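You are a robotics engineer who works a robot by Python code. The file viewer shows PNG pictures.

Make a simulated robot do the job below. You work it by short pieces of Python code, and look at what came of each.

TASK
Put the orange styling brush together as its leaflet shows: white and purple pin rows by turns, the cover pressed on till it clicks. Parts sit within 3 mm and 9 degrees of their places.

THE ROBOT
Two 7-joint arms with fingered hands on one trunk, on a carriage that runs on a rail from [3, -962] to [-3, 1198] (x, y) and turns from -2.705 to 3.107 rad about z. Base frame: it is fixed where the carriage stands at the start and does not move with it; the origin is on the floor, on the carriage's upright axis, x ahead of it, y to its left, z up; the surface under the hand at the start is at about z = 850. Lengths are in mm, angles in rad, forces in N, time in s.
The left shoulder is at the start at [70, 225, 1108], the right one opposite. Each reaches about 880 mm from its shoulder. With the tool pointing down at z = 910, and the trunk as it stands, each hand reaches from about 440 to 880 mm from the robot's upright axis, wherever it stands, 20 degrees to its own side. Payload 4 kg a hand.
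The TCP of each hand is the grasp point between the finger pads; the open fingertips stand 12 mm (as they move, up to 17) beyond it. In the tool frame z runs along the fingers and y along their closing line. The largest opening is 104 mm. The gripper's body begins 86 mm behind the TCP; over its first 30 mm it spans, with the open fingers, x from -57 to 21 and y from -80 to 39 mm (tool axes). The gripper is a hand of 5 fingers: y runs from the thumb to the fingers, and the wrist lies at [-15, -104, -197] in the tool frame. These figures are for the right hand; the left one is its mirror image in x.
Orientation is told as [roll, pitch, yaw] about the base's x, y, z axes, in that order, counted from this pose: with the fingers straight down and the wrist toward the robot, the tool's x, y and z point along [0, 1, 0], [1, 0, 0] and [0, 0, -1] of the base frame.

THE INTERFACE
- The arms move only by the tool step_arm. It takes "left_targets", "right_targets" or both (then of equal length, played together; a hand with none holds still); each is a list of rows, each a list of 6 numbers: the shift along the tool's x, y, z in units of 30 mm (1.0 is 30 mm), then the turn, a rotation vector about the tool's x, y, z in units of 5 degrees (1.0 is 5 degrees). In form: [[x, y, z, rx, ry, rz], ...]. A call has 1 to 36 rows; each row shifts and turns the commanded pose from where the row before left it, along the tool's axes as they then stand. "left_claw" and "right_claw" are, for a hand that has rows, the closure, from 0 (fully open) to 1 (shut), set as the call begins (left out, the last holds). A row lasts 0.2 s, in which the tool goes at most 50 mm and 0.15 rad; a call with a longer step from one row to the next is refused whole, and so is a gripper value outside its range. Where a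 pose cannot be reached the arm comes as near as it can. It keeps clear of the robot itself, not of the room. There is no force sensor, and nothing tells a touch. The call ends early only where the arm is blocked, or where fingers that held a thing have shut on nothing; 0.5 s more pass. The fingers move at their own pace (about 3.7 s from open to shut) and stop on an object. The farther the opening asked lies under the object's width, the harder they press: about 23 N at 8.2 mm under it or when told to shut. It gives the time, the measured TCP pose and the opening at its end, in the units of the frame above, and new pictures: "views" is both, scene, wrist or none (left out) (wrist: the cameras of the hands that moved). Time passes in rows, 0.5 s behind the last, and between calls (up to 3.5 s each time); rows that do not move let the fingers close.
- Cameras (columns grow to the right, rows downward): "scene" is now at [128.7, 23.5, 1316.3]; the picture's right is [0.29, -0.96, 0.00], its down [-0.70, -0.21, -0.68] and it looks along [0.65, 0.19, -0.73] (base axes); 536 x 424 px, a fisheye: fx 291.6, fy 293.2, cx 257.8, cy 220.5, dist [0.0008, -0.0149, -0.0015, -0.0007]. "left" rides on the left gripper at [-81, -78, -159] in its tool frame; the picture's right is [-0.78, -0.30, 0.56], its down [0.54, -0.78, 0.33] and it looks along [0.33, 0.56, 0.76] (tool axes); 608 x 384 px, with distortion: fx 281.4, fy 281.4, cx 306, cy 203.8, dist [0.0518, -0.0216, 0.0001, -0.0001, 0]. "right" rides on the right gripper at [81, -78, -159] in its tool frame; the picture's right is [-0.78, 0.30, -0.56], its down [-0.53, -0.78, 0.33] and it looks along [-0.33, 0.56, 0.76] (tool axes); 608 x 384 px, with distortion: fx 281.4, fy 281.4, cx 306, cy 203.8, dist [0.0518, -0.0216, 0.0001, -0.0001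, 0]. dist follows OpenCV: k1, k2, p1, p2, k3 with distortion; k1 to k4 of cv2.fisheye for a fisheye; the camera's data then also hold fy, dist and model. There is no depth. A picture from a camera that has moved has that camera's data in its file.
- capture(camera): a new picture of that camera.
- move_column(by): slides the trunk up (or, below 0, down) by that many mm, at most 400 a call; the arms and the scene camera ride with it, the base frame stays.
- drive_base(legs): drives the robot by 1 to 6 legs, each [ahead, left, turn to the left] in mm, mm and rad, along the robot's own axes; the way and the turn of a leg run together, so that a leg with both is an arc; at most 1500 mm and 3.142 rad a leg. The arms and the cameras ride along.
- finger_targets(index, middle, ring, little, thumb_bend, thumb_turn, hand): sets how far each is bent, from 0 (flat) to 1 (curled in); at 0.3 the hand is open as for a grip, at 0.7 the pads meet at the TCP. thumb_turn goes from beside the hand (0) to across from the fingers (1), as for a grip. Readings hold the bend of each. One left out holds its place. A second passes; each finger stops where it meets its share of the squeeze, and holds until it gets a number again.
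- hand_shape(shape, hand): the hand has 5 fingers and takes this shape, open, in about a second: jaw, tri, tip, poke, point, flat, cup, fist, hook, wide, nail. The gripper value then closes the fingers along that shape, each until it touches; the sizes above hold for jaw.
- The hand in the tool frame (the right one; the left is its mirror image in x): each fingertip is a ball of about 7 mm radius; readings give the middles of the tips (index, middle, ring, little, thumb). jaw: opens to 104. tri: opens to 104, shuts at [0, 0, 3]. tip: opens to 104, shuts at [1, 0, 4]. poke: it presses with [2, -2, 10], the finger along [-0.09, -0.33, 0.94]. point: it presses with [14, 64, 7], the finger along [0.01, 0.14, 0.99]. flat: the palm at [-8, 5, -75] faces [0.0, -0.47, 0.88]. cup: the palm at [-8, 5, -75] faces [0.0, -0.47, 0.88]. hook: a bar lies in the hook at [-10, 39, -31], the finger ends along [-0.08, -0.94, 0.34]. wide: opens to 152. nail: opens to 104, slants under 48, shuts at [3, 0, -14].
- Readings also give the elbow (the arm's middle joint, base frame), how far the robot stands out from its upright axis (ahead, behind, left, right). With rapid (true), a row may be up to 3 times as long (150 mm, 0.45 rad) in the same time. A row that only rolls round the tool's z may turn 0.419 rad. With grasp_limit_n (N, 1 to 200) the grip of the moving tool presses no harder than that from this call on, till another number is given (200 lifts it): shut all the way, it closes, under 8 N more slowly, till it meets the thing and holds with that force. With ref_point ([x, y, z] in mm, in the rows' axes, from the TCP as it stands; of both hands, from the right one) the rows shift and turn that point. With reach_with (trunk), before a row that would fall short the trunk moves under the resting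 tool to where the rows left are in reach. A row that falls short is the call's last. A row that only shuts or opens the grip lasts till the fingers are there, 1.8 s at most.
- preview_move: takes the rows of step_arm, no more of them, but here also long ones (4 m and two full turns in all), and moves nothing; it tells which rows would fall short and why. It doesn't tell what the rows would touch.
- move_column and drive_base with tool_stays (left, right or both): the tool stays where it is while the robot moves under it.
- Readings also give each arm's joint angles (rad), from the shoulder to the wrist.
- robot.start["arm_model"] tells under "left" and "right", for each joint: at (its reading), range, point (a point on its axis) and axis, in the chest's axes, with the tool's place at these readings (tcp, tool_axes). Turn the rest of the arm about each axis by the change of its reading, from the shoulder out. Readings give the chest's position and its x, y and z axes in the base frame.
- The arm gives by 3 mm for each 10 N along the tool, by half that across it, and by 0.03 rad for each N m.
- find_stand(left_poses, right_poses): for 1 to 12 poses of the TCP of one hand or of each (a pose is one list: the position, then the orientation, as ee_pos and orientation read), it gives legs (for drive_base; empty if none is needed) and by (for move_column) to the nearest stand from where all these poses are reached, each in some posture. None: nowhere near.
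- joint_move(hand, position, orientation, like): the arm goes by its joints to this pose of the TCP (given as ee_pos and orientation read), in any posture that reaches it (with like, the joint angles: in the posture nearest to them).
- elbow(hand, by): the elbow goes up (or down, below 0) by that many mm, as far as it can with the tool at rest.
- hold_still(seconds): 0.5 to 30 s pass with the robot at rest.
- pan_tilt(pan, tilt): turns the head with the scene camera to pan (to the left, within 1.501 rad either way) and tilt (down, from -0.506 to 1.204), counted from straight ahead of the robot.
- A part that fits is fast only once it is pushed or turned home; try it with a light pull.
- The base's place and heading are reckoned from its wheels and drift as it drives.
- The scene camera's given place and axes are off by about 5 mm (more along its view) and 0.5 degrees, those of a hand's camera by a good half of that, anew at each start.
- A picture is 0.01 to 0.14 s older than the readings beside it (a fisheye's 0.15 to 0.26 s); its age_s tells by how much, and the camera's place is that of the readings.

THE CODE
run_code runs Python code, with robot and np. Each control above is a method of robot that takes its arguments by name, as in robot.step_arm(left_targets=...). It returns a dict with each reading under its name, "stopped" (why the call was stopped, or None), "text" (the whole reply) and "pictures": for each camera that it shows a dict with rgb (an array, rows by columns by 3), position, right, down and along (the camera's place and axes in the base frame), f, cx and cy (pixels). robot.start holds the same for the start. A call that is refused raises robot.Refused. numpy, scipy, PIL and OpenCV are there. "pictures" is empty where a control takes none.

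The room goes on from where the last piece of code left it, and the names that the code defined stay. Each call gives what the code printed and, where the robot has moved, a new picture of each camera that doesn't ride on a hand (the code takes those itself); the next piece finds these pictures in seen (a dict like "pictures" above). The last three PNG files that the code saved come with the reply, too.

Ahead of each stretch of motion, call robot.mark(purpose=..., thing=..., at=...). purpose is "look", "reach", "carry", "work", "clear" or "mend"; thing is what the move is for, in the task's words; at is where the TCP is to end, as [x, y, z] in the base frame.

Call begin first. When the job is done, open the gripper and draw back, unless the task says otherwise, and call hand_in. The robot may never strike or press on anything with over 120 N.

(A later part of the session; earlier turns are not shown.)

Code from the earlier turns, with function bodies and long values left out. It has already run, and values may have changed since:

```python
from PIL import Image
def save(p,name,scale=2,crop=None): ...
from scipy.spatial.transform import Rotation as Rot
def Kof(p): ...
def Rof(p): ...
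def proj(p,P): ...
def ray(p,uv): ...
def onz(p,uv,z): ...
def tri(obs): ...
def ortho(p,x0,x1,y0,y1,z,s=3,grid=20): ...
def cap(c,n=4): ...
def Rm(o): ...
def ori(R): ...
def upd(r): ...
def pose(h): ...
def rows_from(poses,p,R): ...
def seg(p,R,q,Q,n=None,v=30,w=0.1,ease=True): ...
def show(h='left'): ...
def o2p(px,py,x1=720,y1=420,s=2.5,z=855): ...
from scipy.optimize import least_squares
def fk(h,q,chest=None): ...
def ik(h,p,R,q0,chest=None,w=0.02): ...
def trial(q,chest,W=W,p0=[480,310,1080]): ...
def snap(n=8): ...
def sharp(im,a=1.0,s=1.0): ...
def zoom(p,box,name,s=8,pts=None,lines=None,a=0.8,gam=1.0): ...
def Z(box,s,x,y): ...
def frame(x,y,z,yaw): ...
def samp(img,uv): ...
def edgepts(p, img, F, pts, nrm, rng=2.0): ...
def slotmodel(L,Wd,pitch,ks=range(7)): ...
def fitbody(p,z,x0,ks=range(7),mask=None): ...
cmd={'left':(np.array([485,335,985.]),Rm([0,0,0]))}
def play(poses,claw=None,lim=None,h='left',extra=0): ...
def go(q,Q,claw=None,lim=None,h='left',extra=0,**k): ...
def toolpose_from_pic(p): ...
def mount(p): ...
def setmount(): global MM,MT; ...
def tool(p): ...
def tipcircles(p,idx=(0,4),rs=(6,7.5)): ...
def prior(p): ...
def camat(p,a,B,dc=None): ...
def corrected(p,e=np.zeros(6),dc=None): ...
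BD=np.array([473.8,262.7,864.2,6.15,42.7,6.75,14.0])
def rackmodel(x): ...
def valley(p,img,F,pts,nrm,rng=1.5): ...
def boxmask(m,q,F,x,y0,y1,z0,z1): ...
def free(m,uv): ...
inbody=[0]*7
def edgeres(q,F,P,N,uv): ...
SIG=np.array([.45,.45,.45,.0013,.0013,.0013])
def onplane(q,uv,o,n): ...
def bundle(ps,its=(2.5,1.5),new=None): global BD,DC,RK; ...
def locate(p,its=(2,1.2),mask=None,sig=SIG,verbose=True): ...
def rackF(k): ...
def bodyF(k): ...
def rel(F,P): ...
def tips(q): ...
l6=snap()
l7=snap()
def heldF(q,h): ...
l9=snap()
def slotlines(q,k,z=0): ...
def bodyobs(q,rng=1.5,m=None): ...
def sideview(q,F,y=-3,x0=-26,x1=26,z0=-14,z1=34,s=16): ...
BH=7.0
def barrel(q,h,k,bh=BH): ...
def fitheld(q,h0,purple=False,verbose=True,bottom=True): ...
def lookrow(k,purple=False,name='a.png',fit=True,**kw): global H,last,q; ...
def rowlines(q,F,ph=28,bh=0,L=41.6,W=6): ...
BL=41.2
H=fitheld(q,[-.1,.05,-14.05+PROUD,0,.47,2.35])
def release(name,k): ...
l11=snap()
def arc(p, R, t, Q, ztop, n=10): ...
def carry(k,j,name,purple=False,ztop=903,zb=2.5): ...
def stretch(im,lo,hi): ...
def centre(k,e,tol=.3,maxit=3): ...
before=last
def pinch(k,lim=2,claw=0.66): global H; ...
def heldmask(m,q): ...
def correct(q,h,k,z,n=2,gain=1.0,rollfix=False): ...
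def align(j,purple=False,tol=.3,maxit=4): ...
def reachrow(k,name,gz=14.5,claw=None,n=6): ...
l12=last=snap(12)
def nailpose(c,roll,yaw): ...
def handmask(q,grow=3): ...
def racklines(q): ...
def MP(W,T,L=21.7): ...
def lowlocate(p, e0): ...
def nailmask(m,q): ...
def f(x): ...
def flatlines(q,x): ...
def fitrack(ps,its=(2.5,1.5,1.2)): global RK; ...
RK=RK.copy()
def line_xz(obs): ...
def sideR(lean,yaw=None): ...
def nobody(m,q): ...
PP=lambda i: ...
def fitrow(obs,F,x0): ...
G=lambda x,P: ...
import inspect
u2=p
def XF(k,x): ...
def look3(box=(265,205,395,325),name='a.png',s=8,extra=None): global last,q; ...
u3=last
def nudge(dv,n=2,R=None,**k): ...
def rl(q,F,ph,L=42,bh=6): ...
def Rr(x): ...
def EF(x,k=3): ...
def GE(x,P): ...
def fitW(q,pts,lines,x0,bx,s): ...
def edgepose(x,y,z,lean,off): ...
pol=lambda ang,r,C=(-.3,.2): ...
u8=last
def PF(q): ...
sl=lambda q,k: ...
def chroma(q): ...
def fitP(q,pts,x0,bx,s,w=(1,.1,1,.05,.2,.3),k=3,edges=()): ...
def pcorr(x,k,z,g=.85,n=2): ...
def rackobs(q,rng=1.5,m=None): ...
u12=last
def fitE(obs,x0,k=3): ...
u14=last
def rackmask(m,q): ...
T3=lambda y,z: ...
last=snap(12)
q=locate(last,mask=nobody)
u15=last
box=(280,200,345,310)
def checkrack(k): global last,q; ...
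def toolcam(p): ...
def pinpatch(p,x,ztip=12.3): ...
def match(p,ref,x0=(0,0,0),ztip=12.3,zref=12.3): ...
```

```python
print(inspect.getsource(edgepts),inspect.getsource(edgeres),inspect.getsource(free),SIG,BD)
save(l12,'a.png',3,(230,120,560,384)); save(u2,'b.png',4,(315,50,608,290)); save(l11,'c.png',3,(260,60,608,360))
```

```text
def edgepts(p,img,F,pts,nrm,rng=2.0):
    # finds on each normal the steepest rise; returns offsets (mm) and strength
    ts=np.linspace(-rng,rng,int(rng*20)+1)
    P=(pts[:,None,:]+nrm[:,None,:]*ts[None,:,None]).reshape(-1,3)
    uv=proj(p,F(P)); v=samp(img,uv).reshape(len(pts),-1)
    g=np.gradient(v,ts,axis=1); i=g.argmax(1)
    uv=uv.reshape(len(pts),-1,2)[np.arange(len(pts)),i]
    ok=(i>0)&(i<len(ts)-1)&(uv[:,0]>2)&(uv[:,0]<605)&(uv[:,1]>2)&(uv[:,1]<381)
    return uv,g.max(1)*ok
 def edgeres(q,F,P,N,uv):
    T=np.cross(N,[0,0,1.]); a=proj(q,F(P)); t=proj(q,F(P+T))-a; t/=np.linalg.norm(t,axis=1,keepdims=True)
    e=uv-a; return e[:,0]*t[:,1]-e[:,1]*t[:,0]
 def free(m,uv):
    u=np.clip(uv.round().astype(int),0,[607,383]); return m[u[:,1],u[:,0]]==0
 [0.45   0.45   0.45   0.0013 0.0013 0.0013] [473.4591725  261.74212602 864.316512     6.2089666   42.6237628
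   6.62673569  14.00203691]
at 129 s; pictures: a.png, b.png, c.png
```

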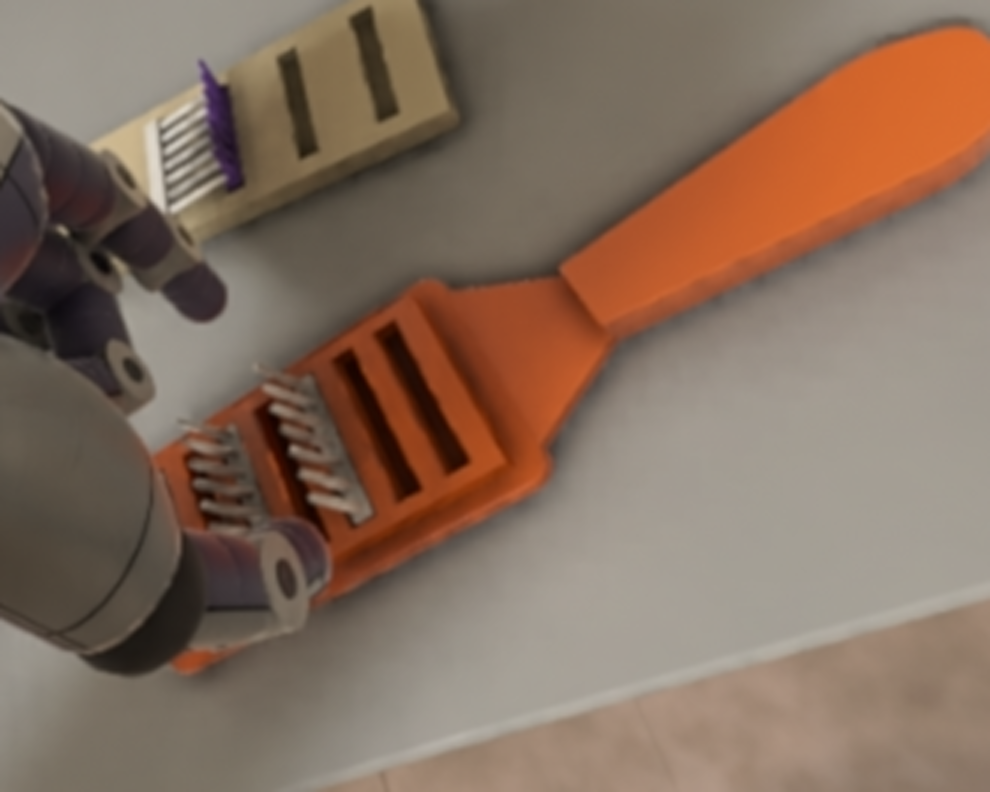

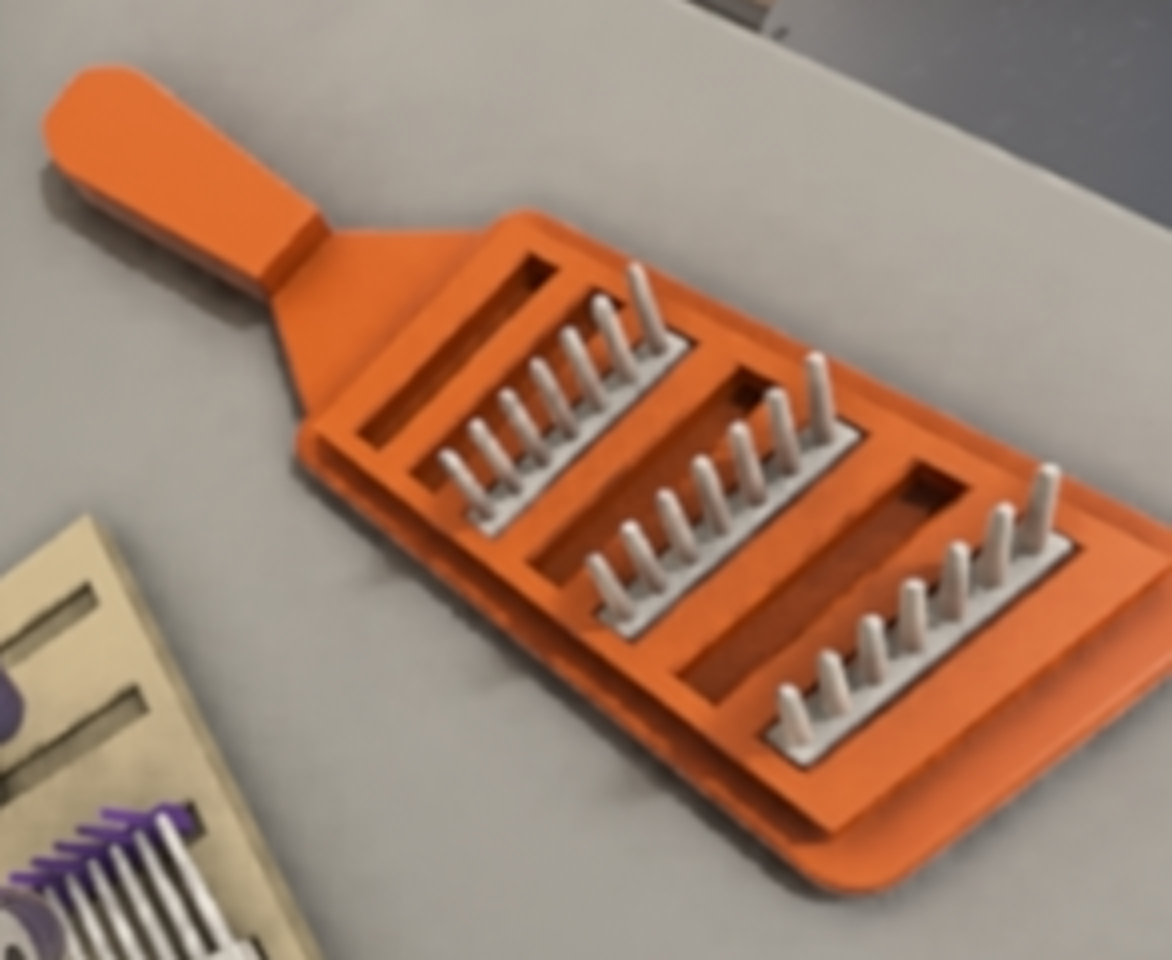

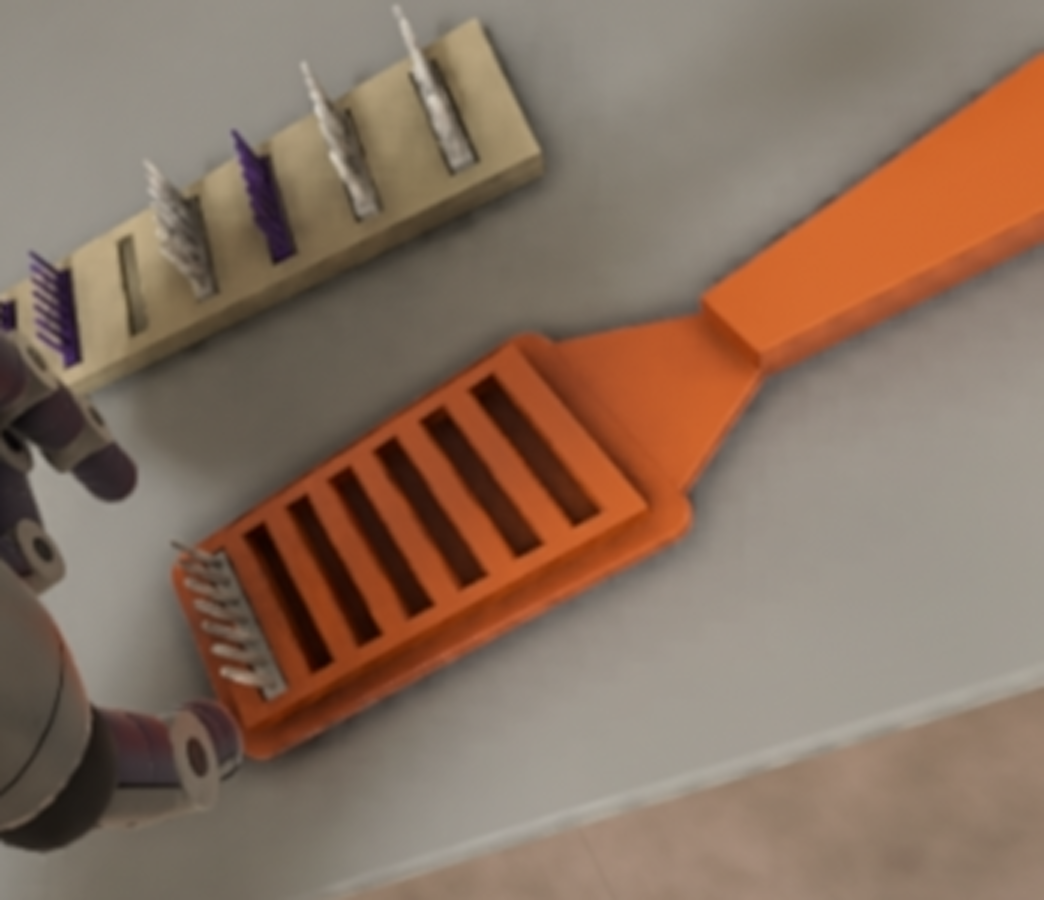

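```python
def slotfit(q,filled,x0,its=(3,2,1.2)):
    global BD,inbody
    B0,i0=BD.copy(),list(inbody); inbody=list(filled); x=np.array(x0,float); Pb,Nb=slotmodel(*BD[4:])
    try:
        for rng in its:
            BD=BD.copy(); BD[[0,1,3]]=x; uv,ok=bodyobs(q,rng,handmask(q))
            s=least_squares(lambda x:np.arcsinh(edgeres(q,frame(x[0],x[1],BD[2],x[2]),Pb[ok],Nb[ok],uv[ok])/.3),x); x=s.x
    finally: BD=B0; inbody=i0
    print(x.round(2),ok.sum(),np.std(s.fun).round(2)); return frame(x[0],x[1],BD[2],x[2])
c11=corrected(l11,l11['e']); c12=corrected(l12,l12['e']); c2=corrected(u2,u2['e']); c9=corrected(l9,l9['e'])
F9=slotfit(c9,[1,0,0,0,0,0,0],BD[[0,1,3]]);F11=slotfit(c11,[1,0,0,0,0,0,0],BD[[0,1,3]]); F12=slotfit(c12,[1,0,1,0,1,0,0],BD[[0,1,3]]); F2=slotfit(c2,[1,0,1,0,1,0,0],BD[[0,1,3]]+[1.3,0,0])
for u in (u3,u8,u12,u14,u15): slotfit(corrected(u,u['e']),[1,0,1,0,1,0,0],BD[[0,1,3]]+[1.3,0,0])
A12=lambda x,y:(c12,F12,Z((230,120),3,x,y)); A2=lambda x,y:(c2,F2,Z((315,50),4,x,y)); A11=lambda x,y:(c11,F11,Z((260,60),3,x,y))
def trib(ob):
    s=least_squares(lambda P:np.concatenate([proj(c,F(P))[0]-uv for c,F,uv in ob]),[0,-50,0.]); return s.x.round(1),s.fun.round(1)
print('handle front far top',trib([A12(558,267),A11(701,297),A2(260,281)]))
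print('handle front near top',trib([A12(607,325),A11(759,353),A2(318,209)]))
print('neck/flange far',trib([A12(449,290),A11(553,343),A2(305,415)]))
print('neck/handle far',trib([A11(705,314),A2(270,300)]))
print('block -y near',trib([A12(506,464),A11(648,506),A2(522,215)]))
print('block -y far',trib([A12(409,295),A11(511,345),A2(313,428)]))
print('block +y near',trib([A11(250,731)]+[A11(250,731)]), rel(F11,onz(c11,[Z((260,60),3,250,731)],BD[2])), rel(F2,onz(c2,[Z((315,50),4,832,833)],BD[2])))
```

```text
[473.47 261.73   6.23] 132 0.76
[473.5  261.73   6.17] 144 0.61
[475.4  261.97   5.86] 37 0.61
[475.01 261.6    5.84] 45 0.99
[475.15 261.31   5.82] 39 0.87
[475.09 260.88   5.67] 20 0.58
[474.33 261.31   5.69] 36 1.26
[474.88 260.84   5.69] 17 0.54
[474.85 260.72   5.87] 25 0.89
handle front far top (array([  8.8, -88.5,   1.2]), array([ 0.5,  0.1, -0.5,  0.1, -0.3, -0.2]))
handle front near top (array([ -9. , -89.1,   0.9]), array([-1.1,  0.1,  1.1, -0.3,  0.4,  0.5]))
neck/flange far (array([ 23.3, -61.4,  -7.1]), array([ 0.1,  0.1, -0.1, -0.7,  0.6,  0. ]))
neck/handle far (array([  8.9, -89.4,  -7.8]), array([ 0. , -0.6,  0.7,  0.1]))
block -y near (array([-25.8, -52.8,   0.6]), array([-0.4,  0. ,  0.2,  0.9, -0.9,  0.1]))
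block -y far (array([ 25. , -52.8,   0.5]), array([ 0.2, -0.2, -0.2, -0.4,  0.5, -0. ]))
block +y near (array([-20.2,  61.7, -20.7]), array([ 0., -0.,  0., -0.])) [[-25.9593231   52.84628526   0.        ]] [[25.43003714 52.93536647  0.        ]]
at 129 s; pictures: none, as the robot has not moved
```

```python
# edges: A, B (x,y), z, outward normal sign, channel ('c' orange->grey, 'b' top->side)
ED=[[(22,-64),(11,-85.5),-7.3,'c'],[(9.5,-94),(16,-155),1,'c'],[(-22,-64),(-12,-83),-14.3,'c'],[(-9.5,-97),(-16,-155),-10,'c'],[(-31,-52),(-31,50),-14.3,'c'],[(25.5,-50),(25.5,50),0,'f'],[(-22,-52.9),(22,-52.9),0,'b'],[(-25.5,-50),(-25.5,50),0,'b']]
def edgemodel(E,n=14):
    P=[];N=[];I=[]
    for i,(A,B,z,c) in enumerate(E):
        A=np.array(A,float);B=np.array(B,float); t=(B-A)/np.linalg.norm(B-A); nn=np.array([t[1],-t[0]]); mid=(A+B)/2
        if (nn[0]*mid[0]<0 if abs(nn[0])>.5 else nn[1]*mid[1]<0): nn=-nn
        for s in np.linspace(0,1,n): P.append([*(A+(B-A)*s),z]); N.append([*nn,0]); I.append(i)
    return np.array(P),np.array(N),np.array(I)
def outobs(q,F,E,rng,m,filled):
    P,N,I=edgemodel(E); im=q['rgb'].astype(float); m=m.copy()
    for k in range(7):
        if filled[k]: boxmask(m,q,F,21,(3-k)*14-3,(3-k)*14+3,0,29 if k%2==0 else 21)
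    ch=im[:,:,2]-im[:,:,0]+.3*(im[:,:,1]-im[:,:,2])
    uv,g=edgepts(q,ch,F,P,N,rng); ok=g>12
    uv2,g2=edgepts(q,-(im[:,:,2]+im[:,:,1]),F,P,N,rng); isb=np.array([E[i][3]=='b' for i in I]); uv[isb]=uv2[isb]; ok[isb]=g2[isb]>10
    v=rel(F,q['position'])-P; w=(v*N).sum(1)/v[:,2]
    ok&=~(isb&(w<.1)); ok&=~((I==5)&(w>-.85)); ok&=~((I<2)&(w>0)); ok&=~((I>=2)&(I<=4)&(w<0))
    return uv,ok&free(m,uv)
def hm(c,held=False):
    m=handmask(c)
    if held: heldmask(m,c)
    return m
refs=[(c9,F9,[1,0,0,0,0,0,0],hm(c9,True)),(c11,F11,[1,0,0,0,0,0,0],hm(c11)),(c12,F12,[1,0,1,0,1,0,0],hm(c12))]
for rng in (4,2.5,1.5):
    ob=[outobs(c,F,ED,rng,m,fl) for c,F,fl,m in refs]; P,N,I=edgemodel(ED); S=np.tile(np.linspace(0,1,14),len(ED))
    for i in range(len(ED)):
        def f(x):
            PP_=P+N*(x[0]*(1-S)+x[1]*S)[:,None]+[0,0,x[2]]
            return np.concatenate([np.arcsinh(edgeres(c,F,PP_[ok&(I==i)],N[ok&(I==i)],uv[ok&(I==i)])/.3) for (c,F,_,_),(uv,ok) in zip(refs,ob) if (ok&(I==i)).any()]+[[x[2]*(10 if i>=5 else .5),(x[0]-x[1])*(10 if i>=4 else .1)]])
        s=least_squares(f,[0,0,0.]); nn=N[I==i][0][:2]
        ED[i]=[np.array(ED[i][0])+nn*s.x[0],np.array(ED[i][1])+nn*s.x[1],ED[i][2]+s.x[2],ED[i][3]]
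        if rng==1.5: print(i,ED[i][0].round(2),ED[i][1].round(2),round(ED[i][2],2),[int((ok&(I==i)).sum()) for uv,ok in ob],np.std(s.fun).round(2))
zoom(c9,(270,90,608,330),'a.png',s=4,pts=ob[0][0][ob[0][1]])
```

```text
0 [ 22.4  -64.21] [ 11.51 -85.76] -8.8 [14, 14, 14] 0.33
1 [  8.91 -94.06] [  13.54 -155.26] 2.54 [13, 14, 14] 0.46
2 [-21.94 -63.97] [-12.2 -83.1] -12.8 [14, 14, 14] 0.61
3 [-10.67 -96.87] [ -15.28 -155.08] -10.49 [8, 10, 14] 0.39
4 [-31.47 -52.  ] [-31.48  50.  ] -10.77 [14, 14, 8] 0.65
5 [ 25.5 -50. ] [25.5 50. ] 0.0 [0, 0, 0] 0.0
6 [-22.   -53.16] [ 22.   -53.11] 0.0 [0, 0, 14] 0.28
7 [-25.26 -50.  ] [-25.19  50.  ] 0.0 [12, 14, 6] 0.28
at 129 s; pictures: a.png
```

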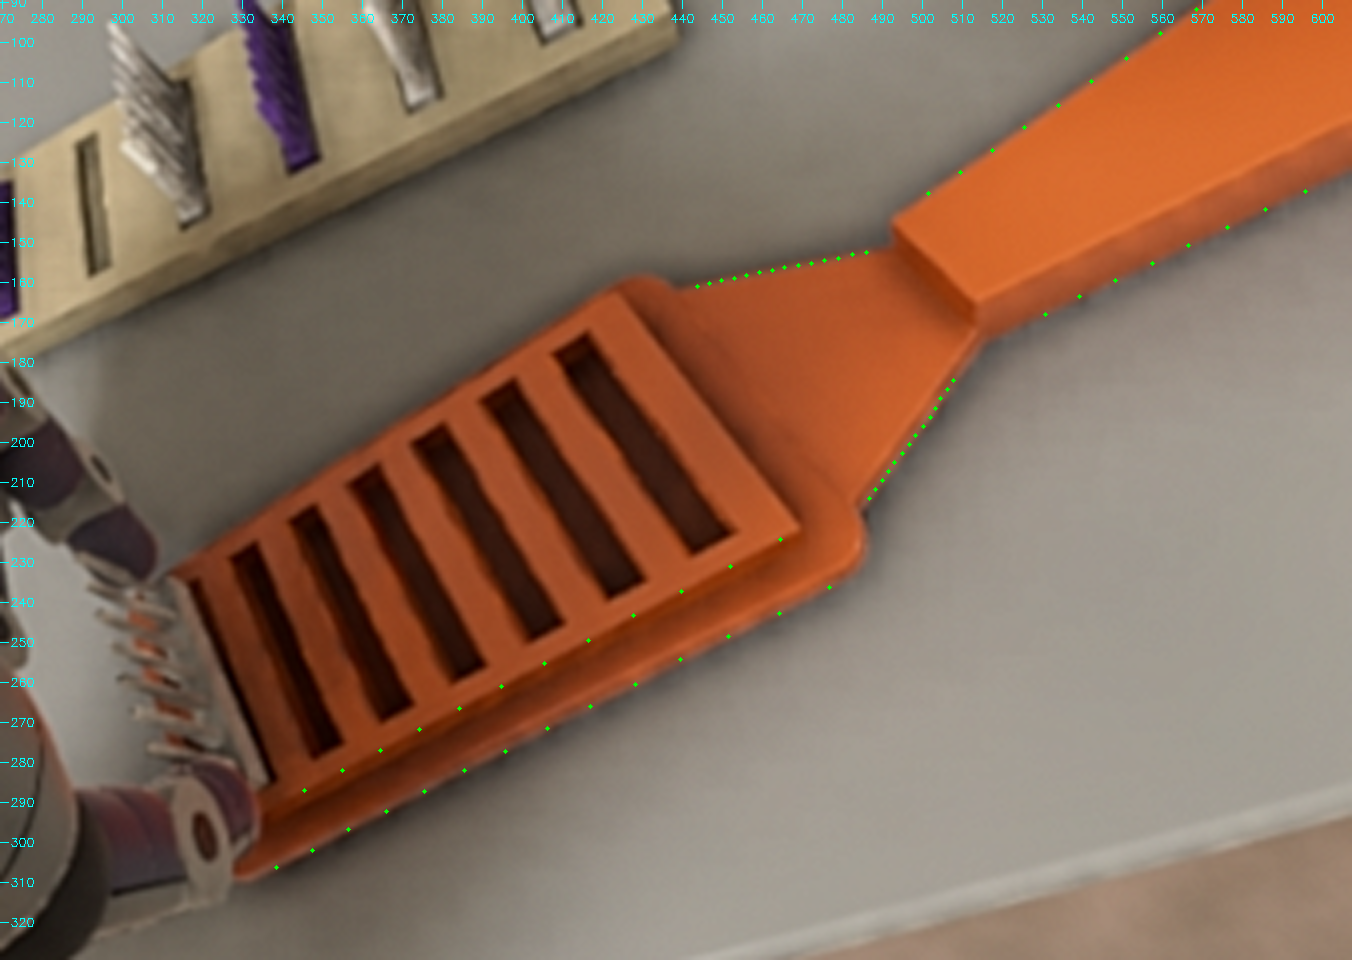

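```python
BD=BD.copy(); BD[[0,1,3]]=[475.2,261.6,5.85]
def locateB(p,mask=None,its=(2,1.3),sb=(.5,.5,.2)):
    global BD
    p.setdefault('e',np.zeros(6)); Pr,Nr,_=rackmodel(RK); Pb,Nb=slotmodel(*BD[4:]); Po,No,Io=edgemodel(ED); b0=BD[[0,1,3]].copy(); x=np.r_[p['e'],b0]; sc=np.r_[SIG,sb]
    for rng in its:
        q=corrected(p,x[:6]); m=handmask(q)
        if mask is not None: mask(m,q)
        ro=rackobs(q,rng,m.copy()); bo=bodyobs(q,rng,m.copy()); oo=outobs(q,frame(*BD[:4]),ED,rng,m,inbody)
        def f(x):
            q=corrected(p,x[:6]); F=frame(x[6],x[7],BD[2],x[8]); out=[]
            for (uv,ok),FF,P,N,w in ((ro,frame(*RK[:4]),Pr,Nr,.4),(bo,F,Pb,Nb,.6),(oo,F,Po,No,.5)):
                if ok.any(): out.append(np.arcsinh(edgeres(q,FF,P[ok],N[ok],uv[ok])/.3)*w)
            return np.concatenate(out+[(x-np.r_[np.zeros(6),b0])/sc])
        s=least_squares(f,x,x_scale=sc); x=s.x; BD=BD.copy(); BD[[0,1,3]]=x[6:]
    p['e']=x[:6]; p['BD']=BD.copy(); p['pts']=np.vstack([o[0][o[1]] for o in (ro,bo,oo)]); q=corrected(p,p['e'])
    print('tool',q['tool'][0].round(2),np.degrees(ori(q['tool'][1])).round(2),'e',p['e'][:3].round(2),'BD',x[6:].round(2),'n',ro[1].sum(),bo[1].sum(),oo[1].sum(),'rms',np.std(s.fun).round(2)); return q
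def lookrow(k,purple=False,name='a.png',fit=True,**kw):
    global H,q,last
    last=snap(12); q=locateB(last,mask=heldmask)
    if fit: H=fitheld(q,H,purple,**kw)
    print('bar vs slot',barrel(q,H,k),'vis-cmd',(q['tool'][0]-cmd['left'][0]).round(2))
    box=(280,210,360,305)
    Image.fromarray(np.hstack([zoom(q,box,None,s=10,gam=.75),zoom(q,box,None,s=10,gam=.75,lines=rowlines(q,heldF(q,H),ph=20 if purple else 28,bh=BH,L=BL)+slotlines(q,k))])).save(name)
lookrow(6)
zoom(q,(230,100,540,360),'b.png',s=4,pts=last['pts'])
```

```text
tool [478.93 219.16 887.84] [0.04 0.04 4.35] e [ 0.19 -0.61  0.09] BD [475.11 261.32   5.91] n 38 0 73 rms 0.31
held [ -0.73  -0.29 -13.15   0.    -0.     2.5 ] res [-0.1  0.1 -0.1  0.3 -0.   0.1 -0.   0.2  0.1  0.1 -0.3  0.1]
bar vs slot (array([-1.3 , -0.58,  3.38]), array([0.05, 0.03, 0.94])) vis-cmd [-1.14 -1.24  0.18]
at 129 s; pictures: a.png, b.png
```

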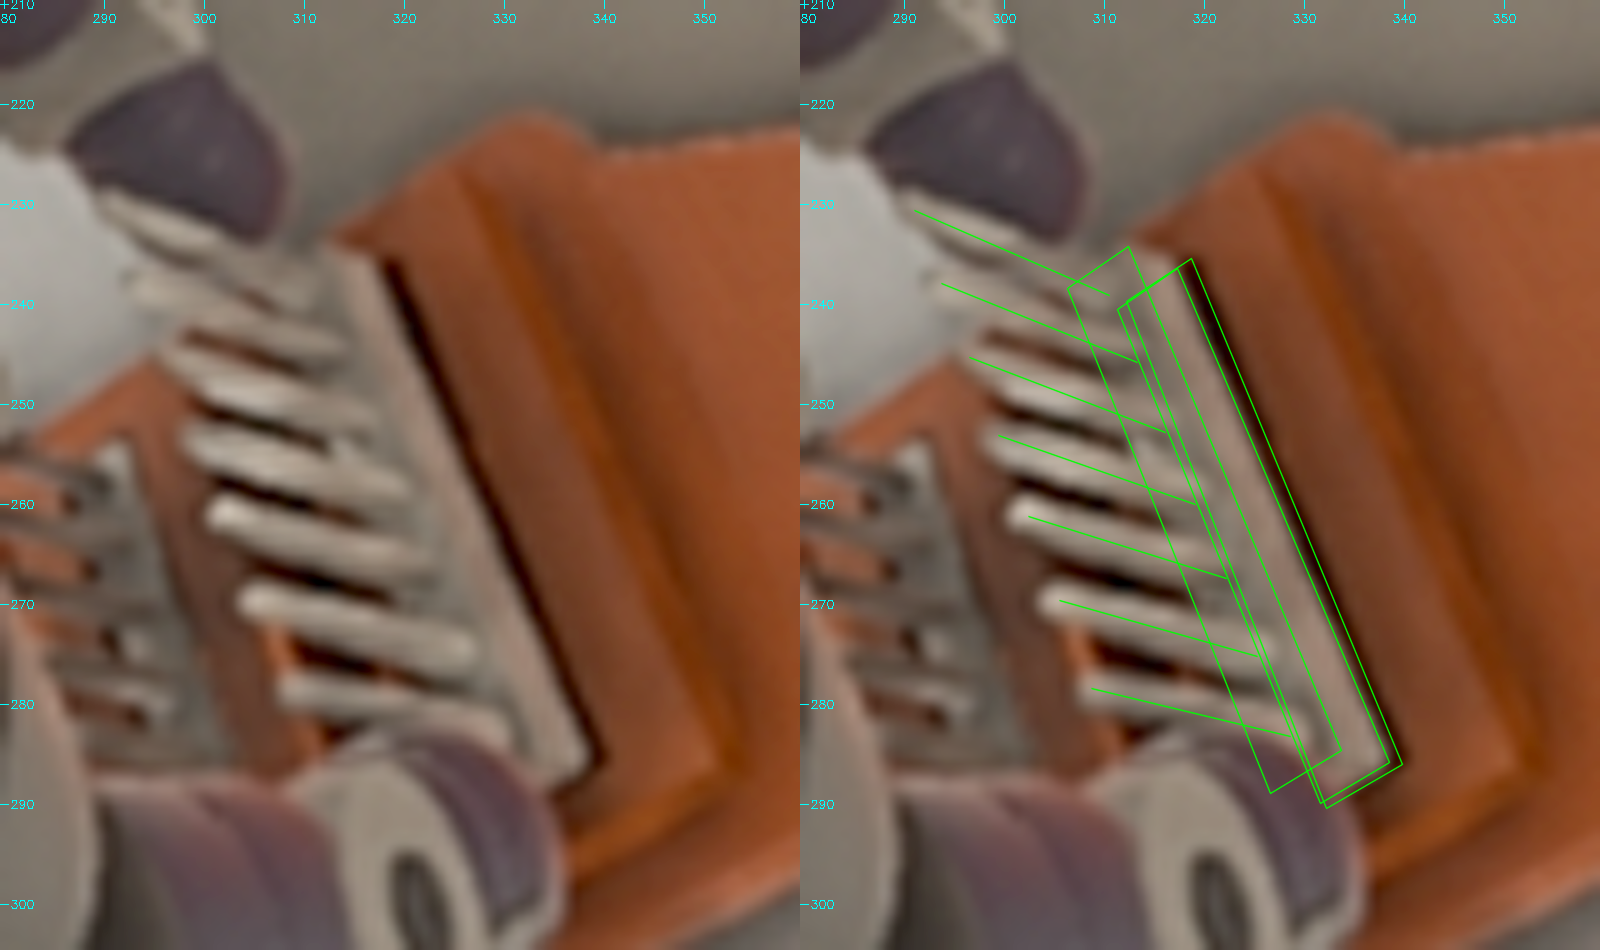

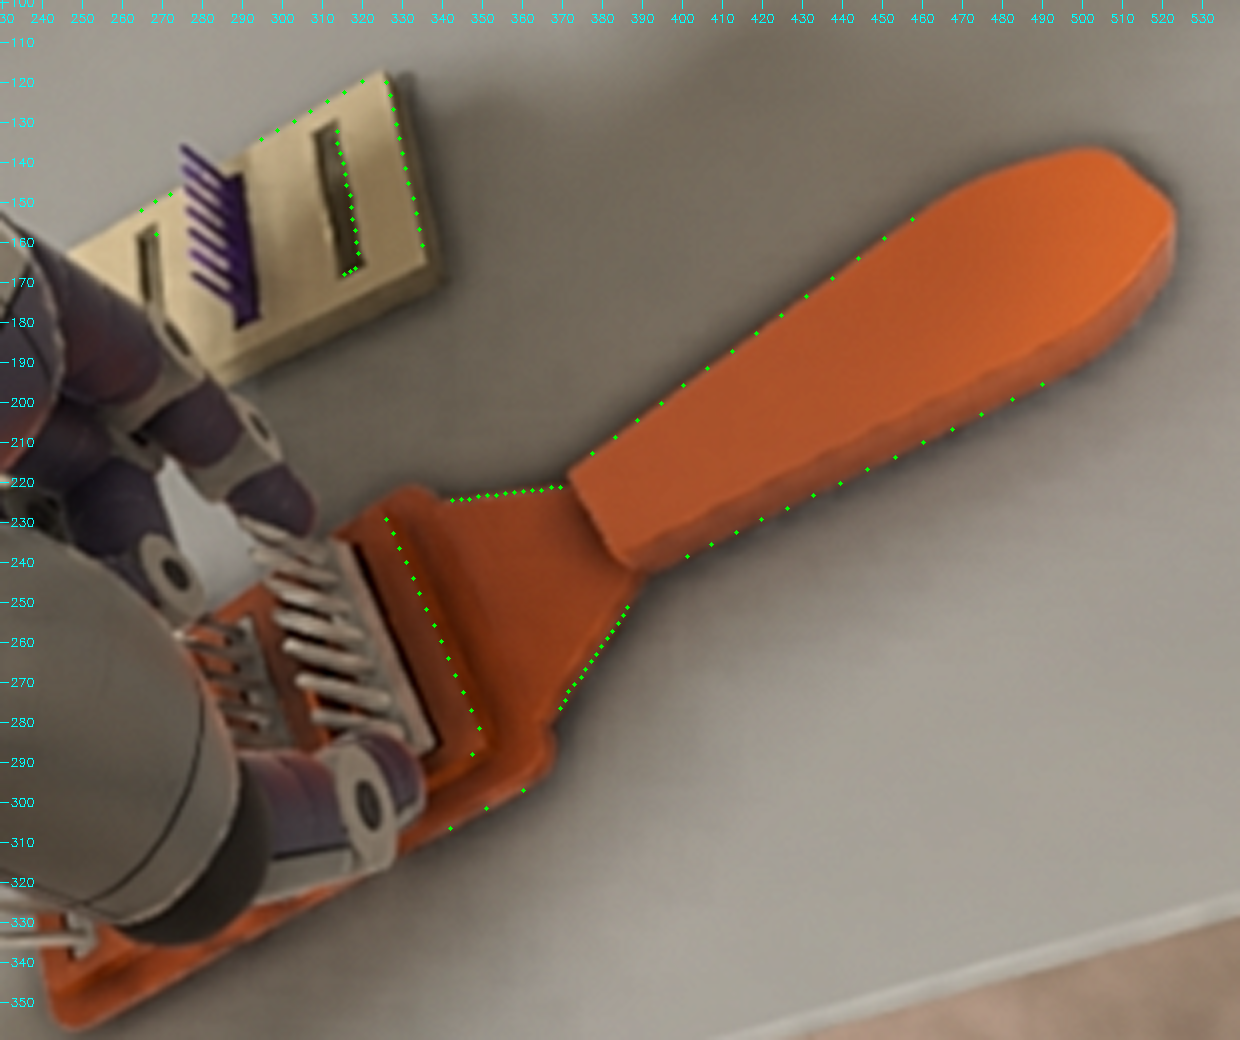

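```python
ok=align(6); print(ok)
```

```text
t 130.0 stop None pos [479.8, 221.5, 883.9] err [-1.5, 0.2, -0.4] [0.23, -0.09, -0.0] gap 35.0 tips [[0.4, 25.3, 4.2], [-0.2, -27.2, 3.0]]
  !! left joints allow a turn about the tool's z of [4.014, -1.745]
tool [479.74 220.93 884.08] [ 0.11 -0.    3.37] e [ 0.32 -0.79  0.21] BD [475.13 261.58   5.74] n 38 0 72 rms 0.33
bar vs slot (array([-0.21,  0.87, -0.38]), array([ 0.11, -0.01,  0.13])) vis-cmd [-1.61 -0.34 -0.2 ]
t 130.7 stop None pos [481.7, 221.6, 885.5] err [-0.1, 0.8, 0.8] [0.12, -0.1, -0.0] gap 35.0 tips [[0.1, 23.9, 3.6], [-0.2, -27.2, 3.0]]
  !! left joints allow a turn about the tool's z of [4.014, -1.745]
tool [480.82 221.02 884.89] [ 0.06 -0.01  3.32] e [-0.04 -0.21 -0.45] BD [474.91 261.51   5.77] n 37 0 75 rms 0.28
bar vs slot (array([1.07, 0.89, 0.42]), array([ 0.06, -0.01,  0.05])) vis-cmd [-1.01  0.19  0.22]
t 131.4 stop None pos [481.6, 220.3, 883.7] err [0.4, 0.0, -0.5] [0.12, -0.1, -0.0] gap 35.0 tips [[0.1, 23.9, 3.6], [-0.2, -27.2, 3.0]]
  !! left joints allow a turn about the tool's z of [4.014, -1.745]
tool [480.25 220.07 884.23] [0.01 0.01 3.33] e [-0.34 -0.08 -0.26] BD [475.14 261.57   5.76] n 37 0 75 rms 0.27
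bar vs slot (array([ 0.18, -0.06, -0.23]), array([0.02, 0.01, 0.07])) vis-cmd [-0.97 -0.2  -0.01]
t 132.1 stop None pos [480.9, 221.2, 884.9] err [-0.4, 0.6, 0.4] [0.12, -0.1, -0.0] gap 35.0 tips [[0.1, 23.9, 3.6], [-0.2, -27.2, 3.0]]
  !! left joints allow a turn about the tool's z of [4.014, -1.745]
tool [480.21 220.13 884.89] [ 0.07 -0.01  3.35] e [-0.19 -0.22 -0.23] BD [475.16 261.51   5.76] n 37 0 75 rms 0.26
bar vs slot (array([0.13, 0.09, 0.43]), array([ 0.07, -0.02,  0.08])) vis-cmd [-1.09 -0.46  0.42]
True
at 132 s; pictures: scene, a.png
```

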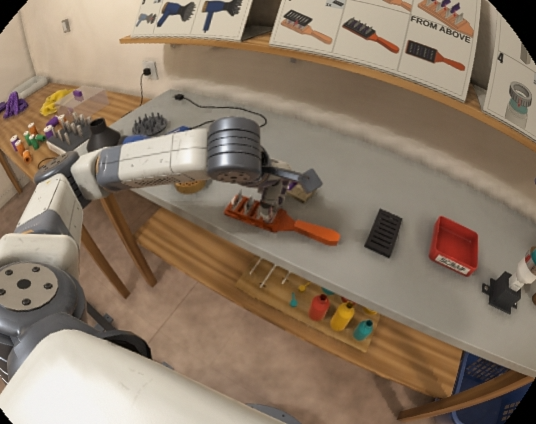

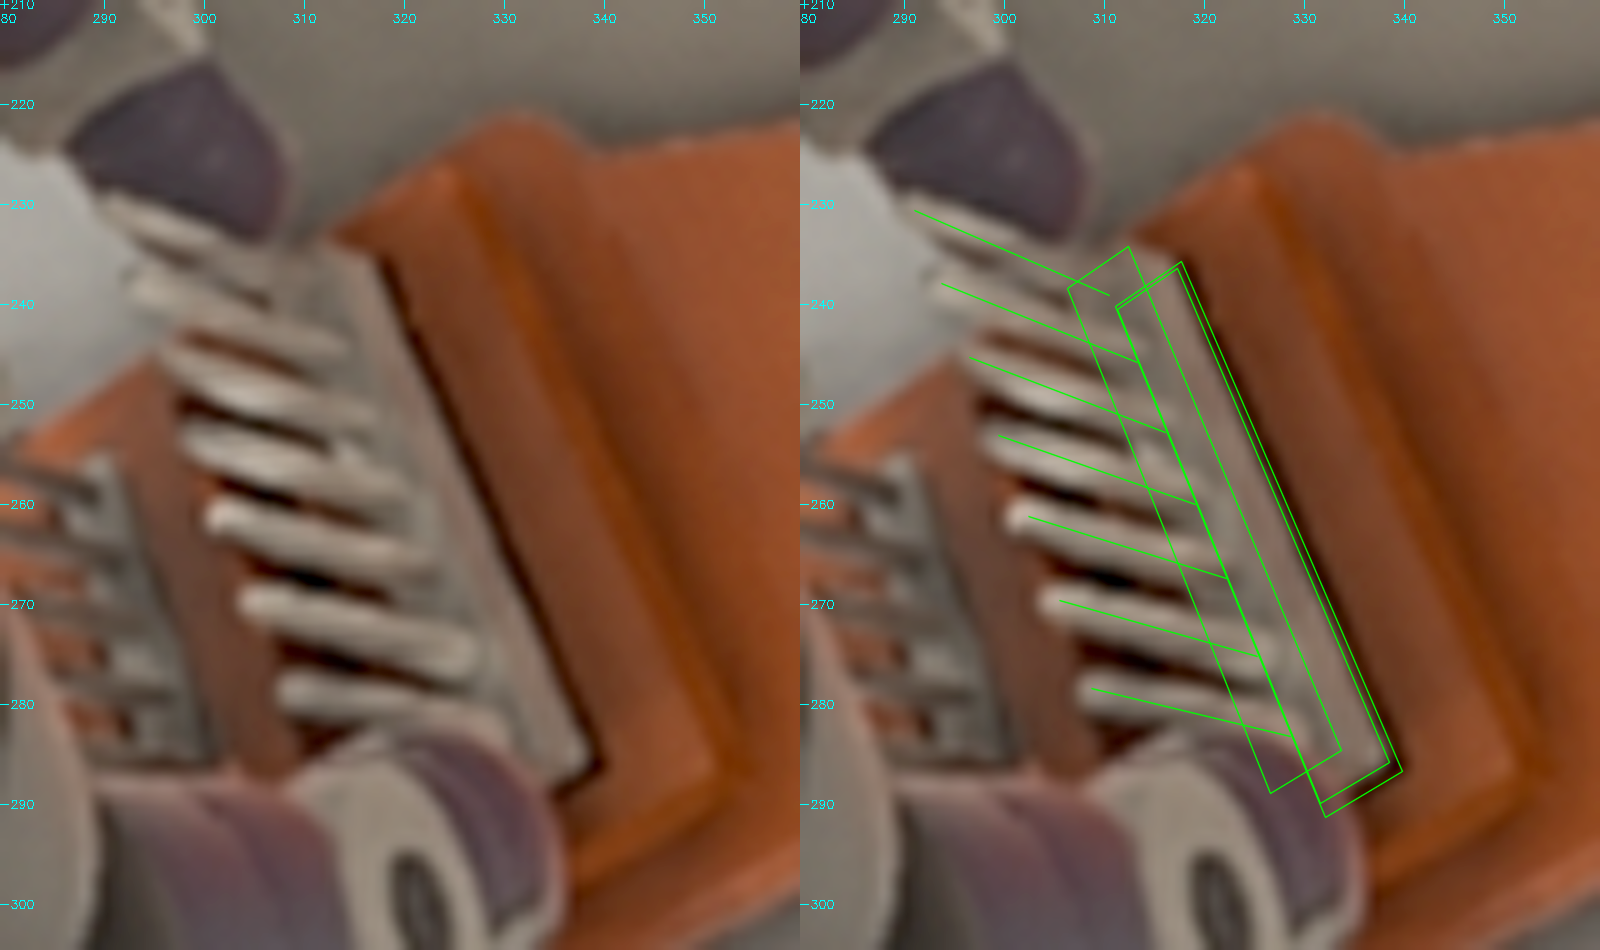

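```python
play(correct(q,H,6,-3.0,n=2,gain=.5),extra=1); lookrow(6,fit=False)
```

```text
t 133.0 stop None pos [481.0, 221.8, 881.3] err [-0.4, 1.1, 0.3] [0.12, -0.1, -0.0] gap 35.1 tips [[0.1, 23.9, 3.6], [-0.2, -27.2, 3.0]]
  !! left joints allow a turn about the tool's z of [4.014, -1.745]
tool [480.23 220.93 881.52] [ 0.08 -0.01  3.32] e [-0.62 -0.19 -0.64] BD [475.58 261.61   5.78] n 37 0 72 rms 0.35
bar vs slot (array([-0.2 ,  0.83, -2.94]), array([ 0.09, -0.02,  0.04])) vis-cmd [-1.14  0.23  0.48]
at 133 s; pictures: scene, a.png
```

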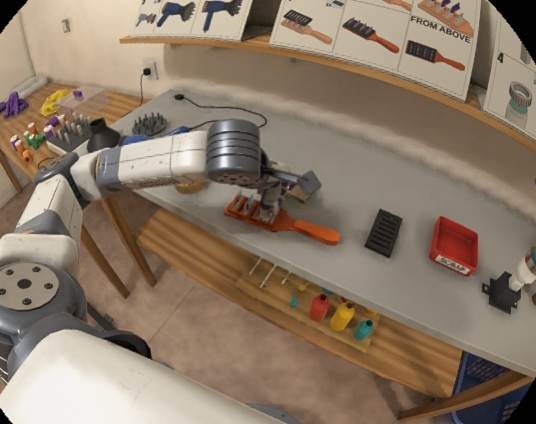

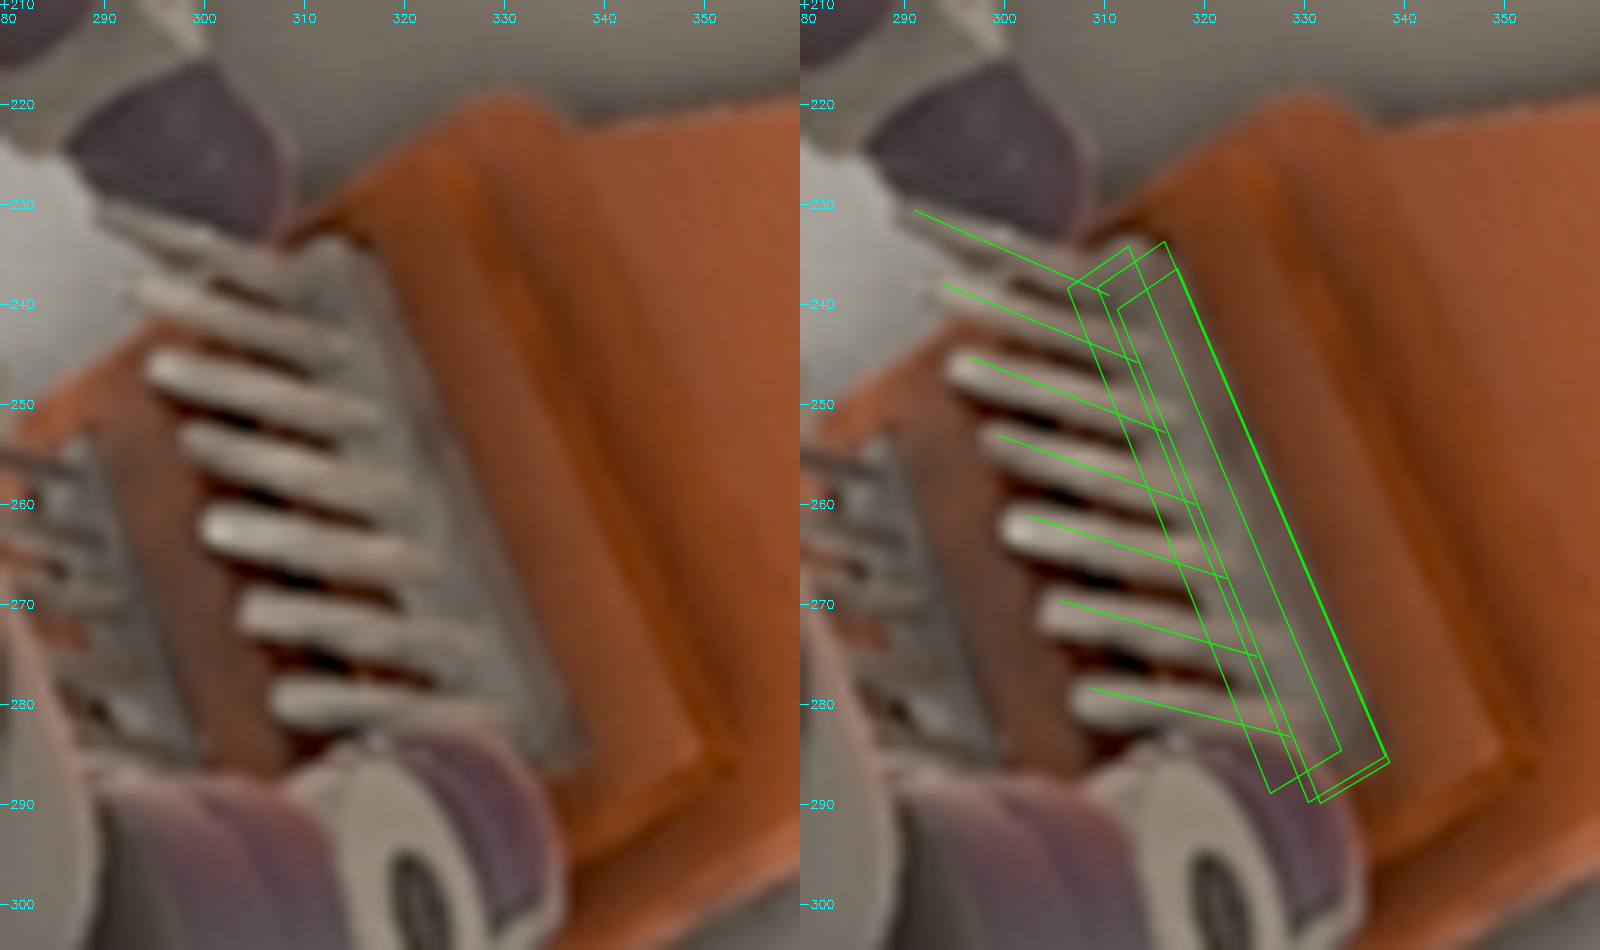

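```python
play(correct(q,H,6,-7.0,n=2,gain=.6),extra=1); lookrow(6,fit=False)
```

```text
t 133.8 stop None pos [481.1, 221.4, 877.4] err [-0.6, 1.0, 0.4] [0.12, -0.1, -0.0] gap 35.1 tips [[0.1, 23.9, 3.6], [-0.2, -27.2, 3.0]]
  !! left joints allow a turn about the tool's z of [4.014, -1.745]
tool [480.85 220.89 877.76] [-0.   -0.05  3.35] e [-0.15 -0.15 -0.03] BD [476.04 261.61   5.89] n 36 0 71 rms 0.27
bar vs slot (array([-0.12,  0.75, -6.7 ]), array([ 0.  , -0.05, -0.04])) vis-cmd [-0.85  0.48  0.78]
at 134 s; pictures: scene, a.png
```

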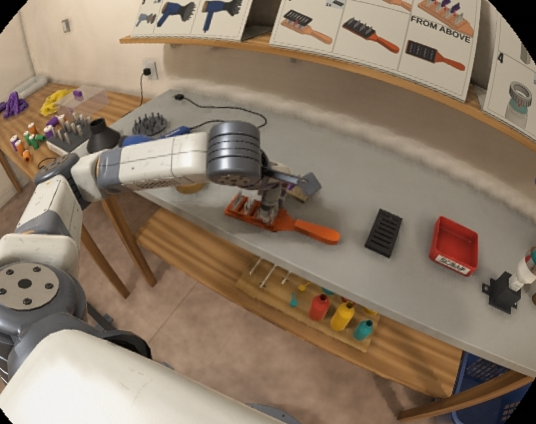

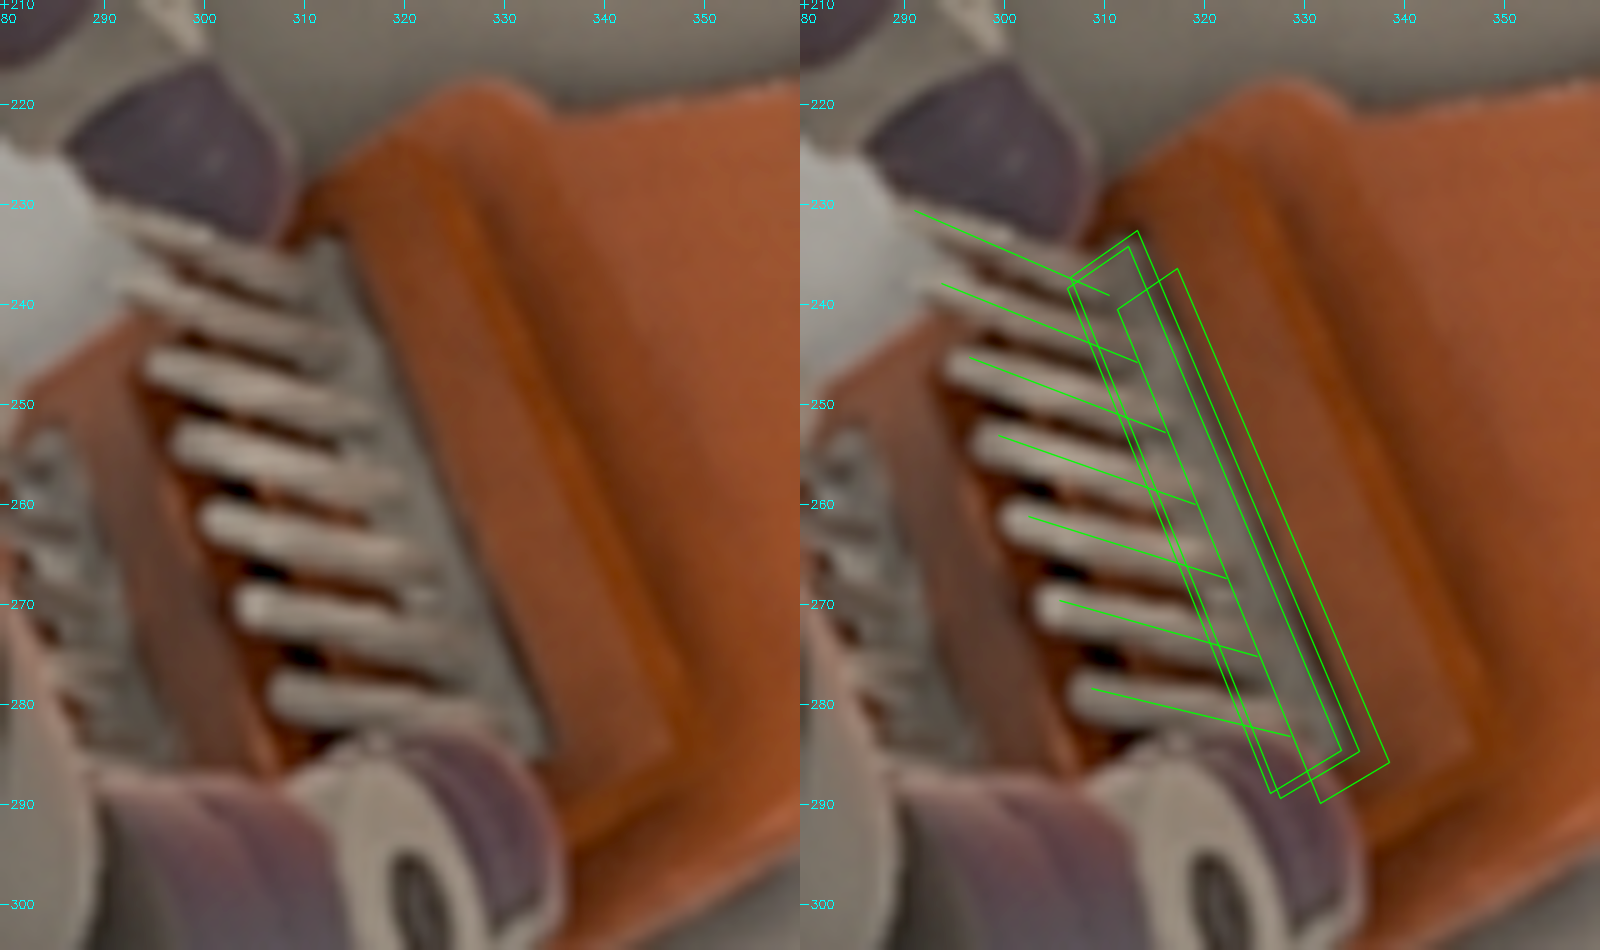

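```python
AIM=np.array([-.3,.25])
release('white pin row',6)
last=snap(12); q=locateB(last); v2=last
zoom(q,(270,200,400,330),'b.png',s=8,gam=.75)
```

```text
t 136.5 stop None pos [479.4, 220.0, 911.7] err [-2.3, -0.4, -0.3] [0.12, -0.1, -0.0] gap 52.0 tips [[0.7, 33.0, 4.8], [-0.1, -34.6, 2.6]]
  !! left joints allow a turn about the tool's z of [4.014, -1.745]
tool [479.53 220.13 912.69] [0.04 0.02 3.35] e [-0.1  -0.55 -0.1 ] BD [476.09 261.69   5.89] n 33 2 79 rms 0.27
at 137 s; pictures: scene, b.png
```

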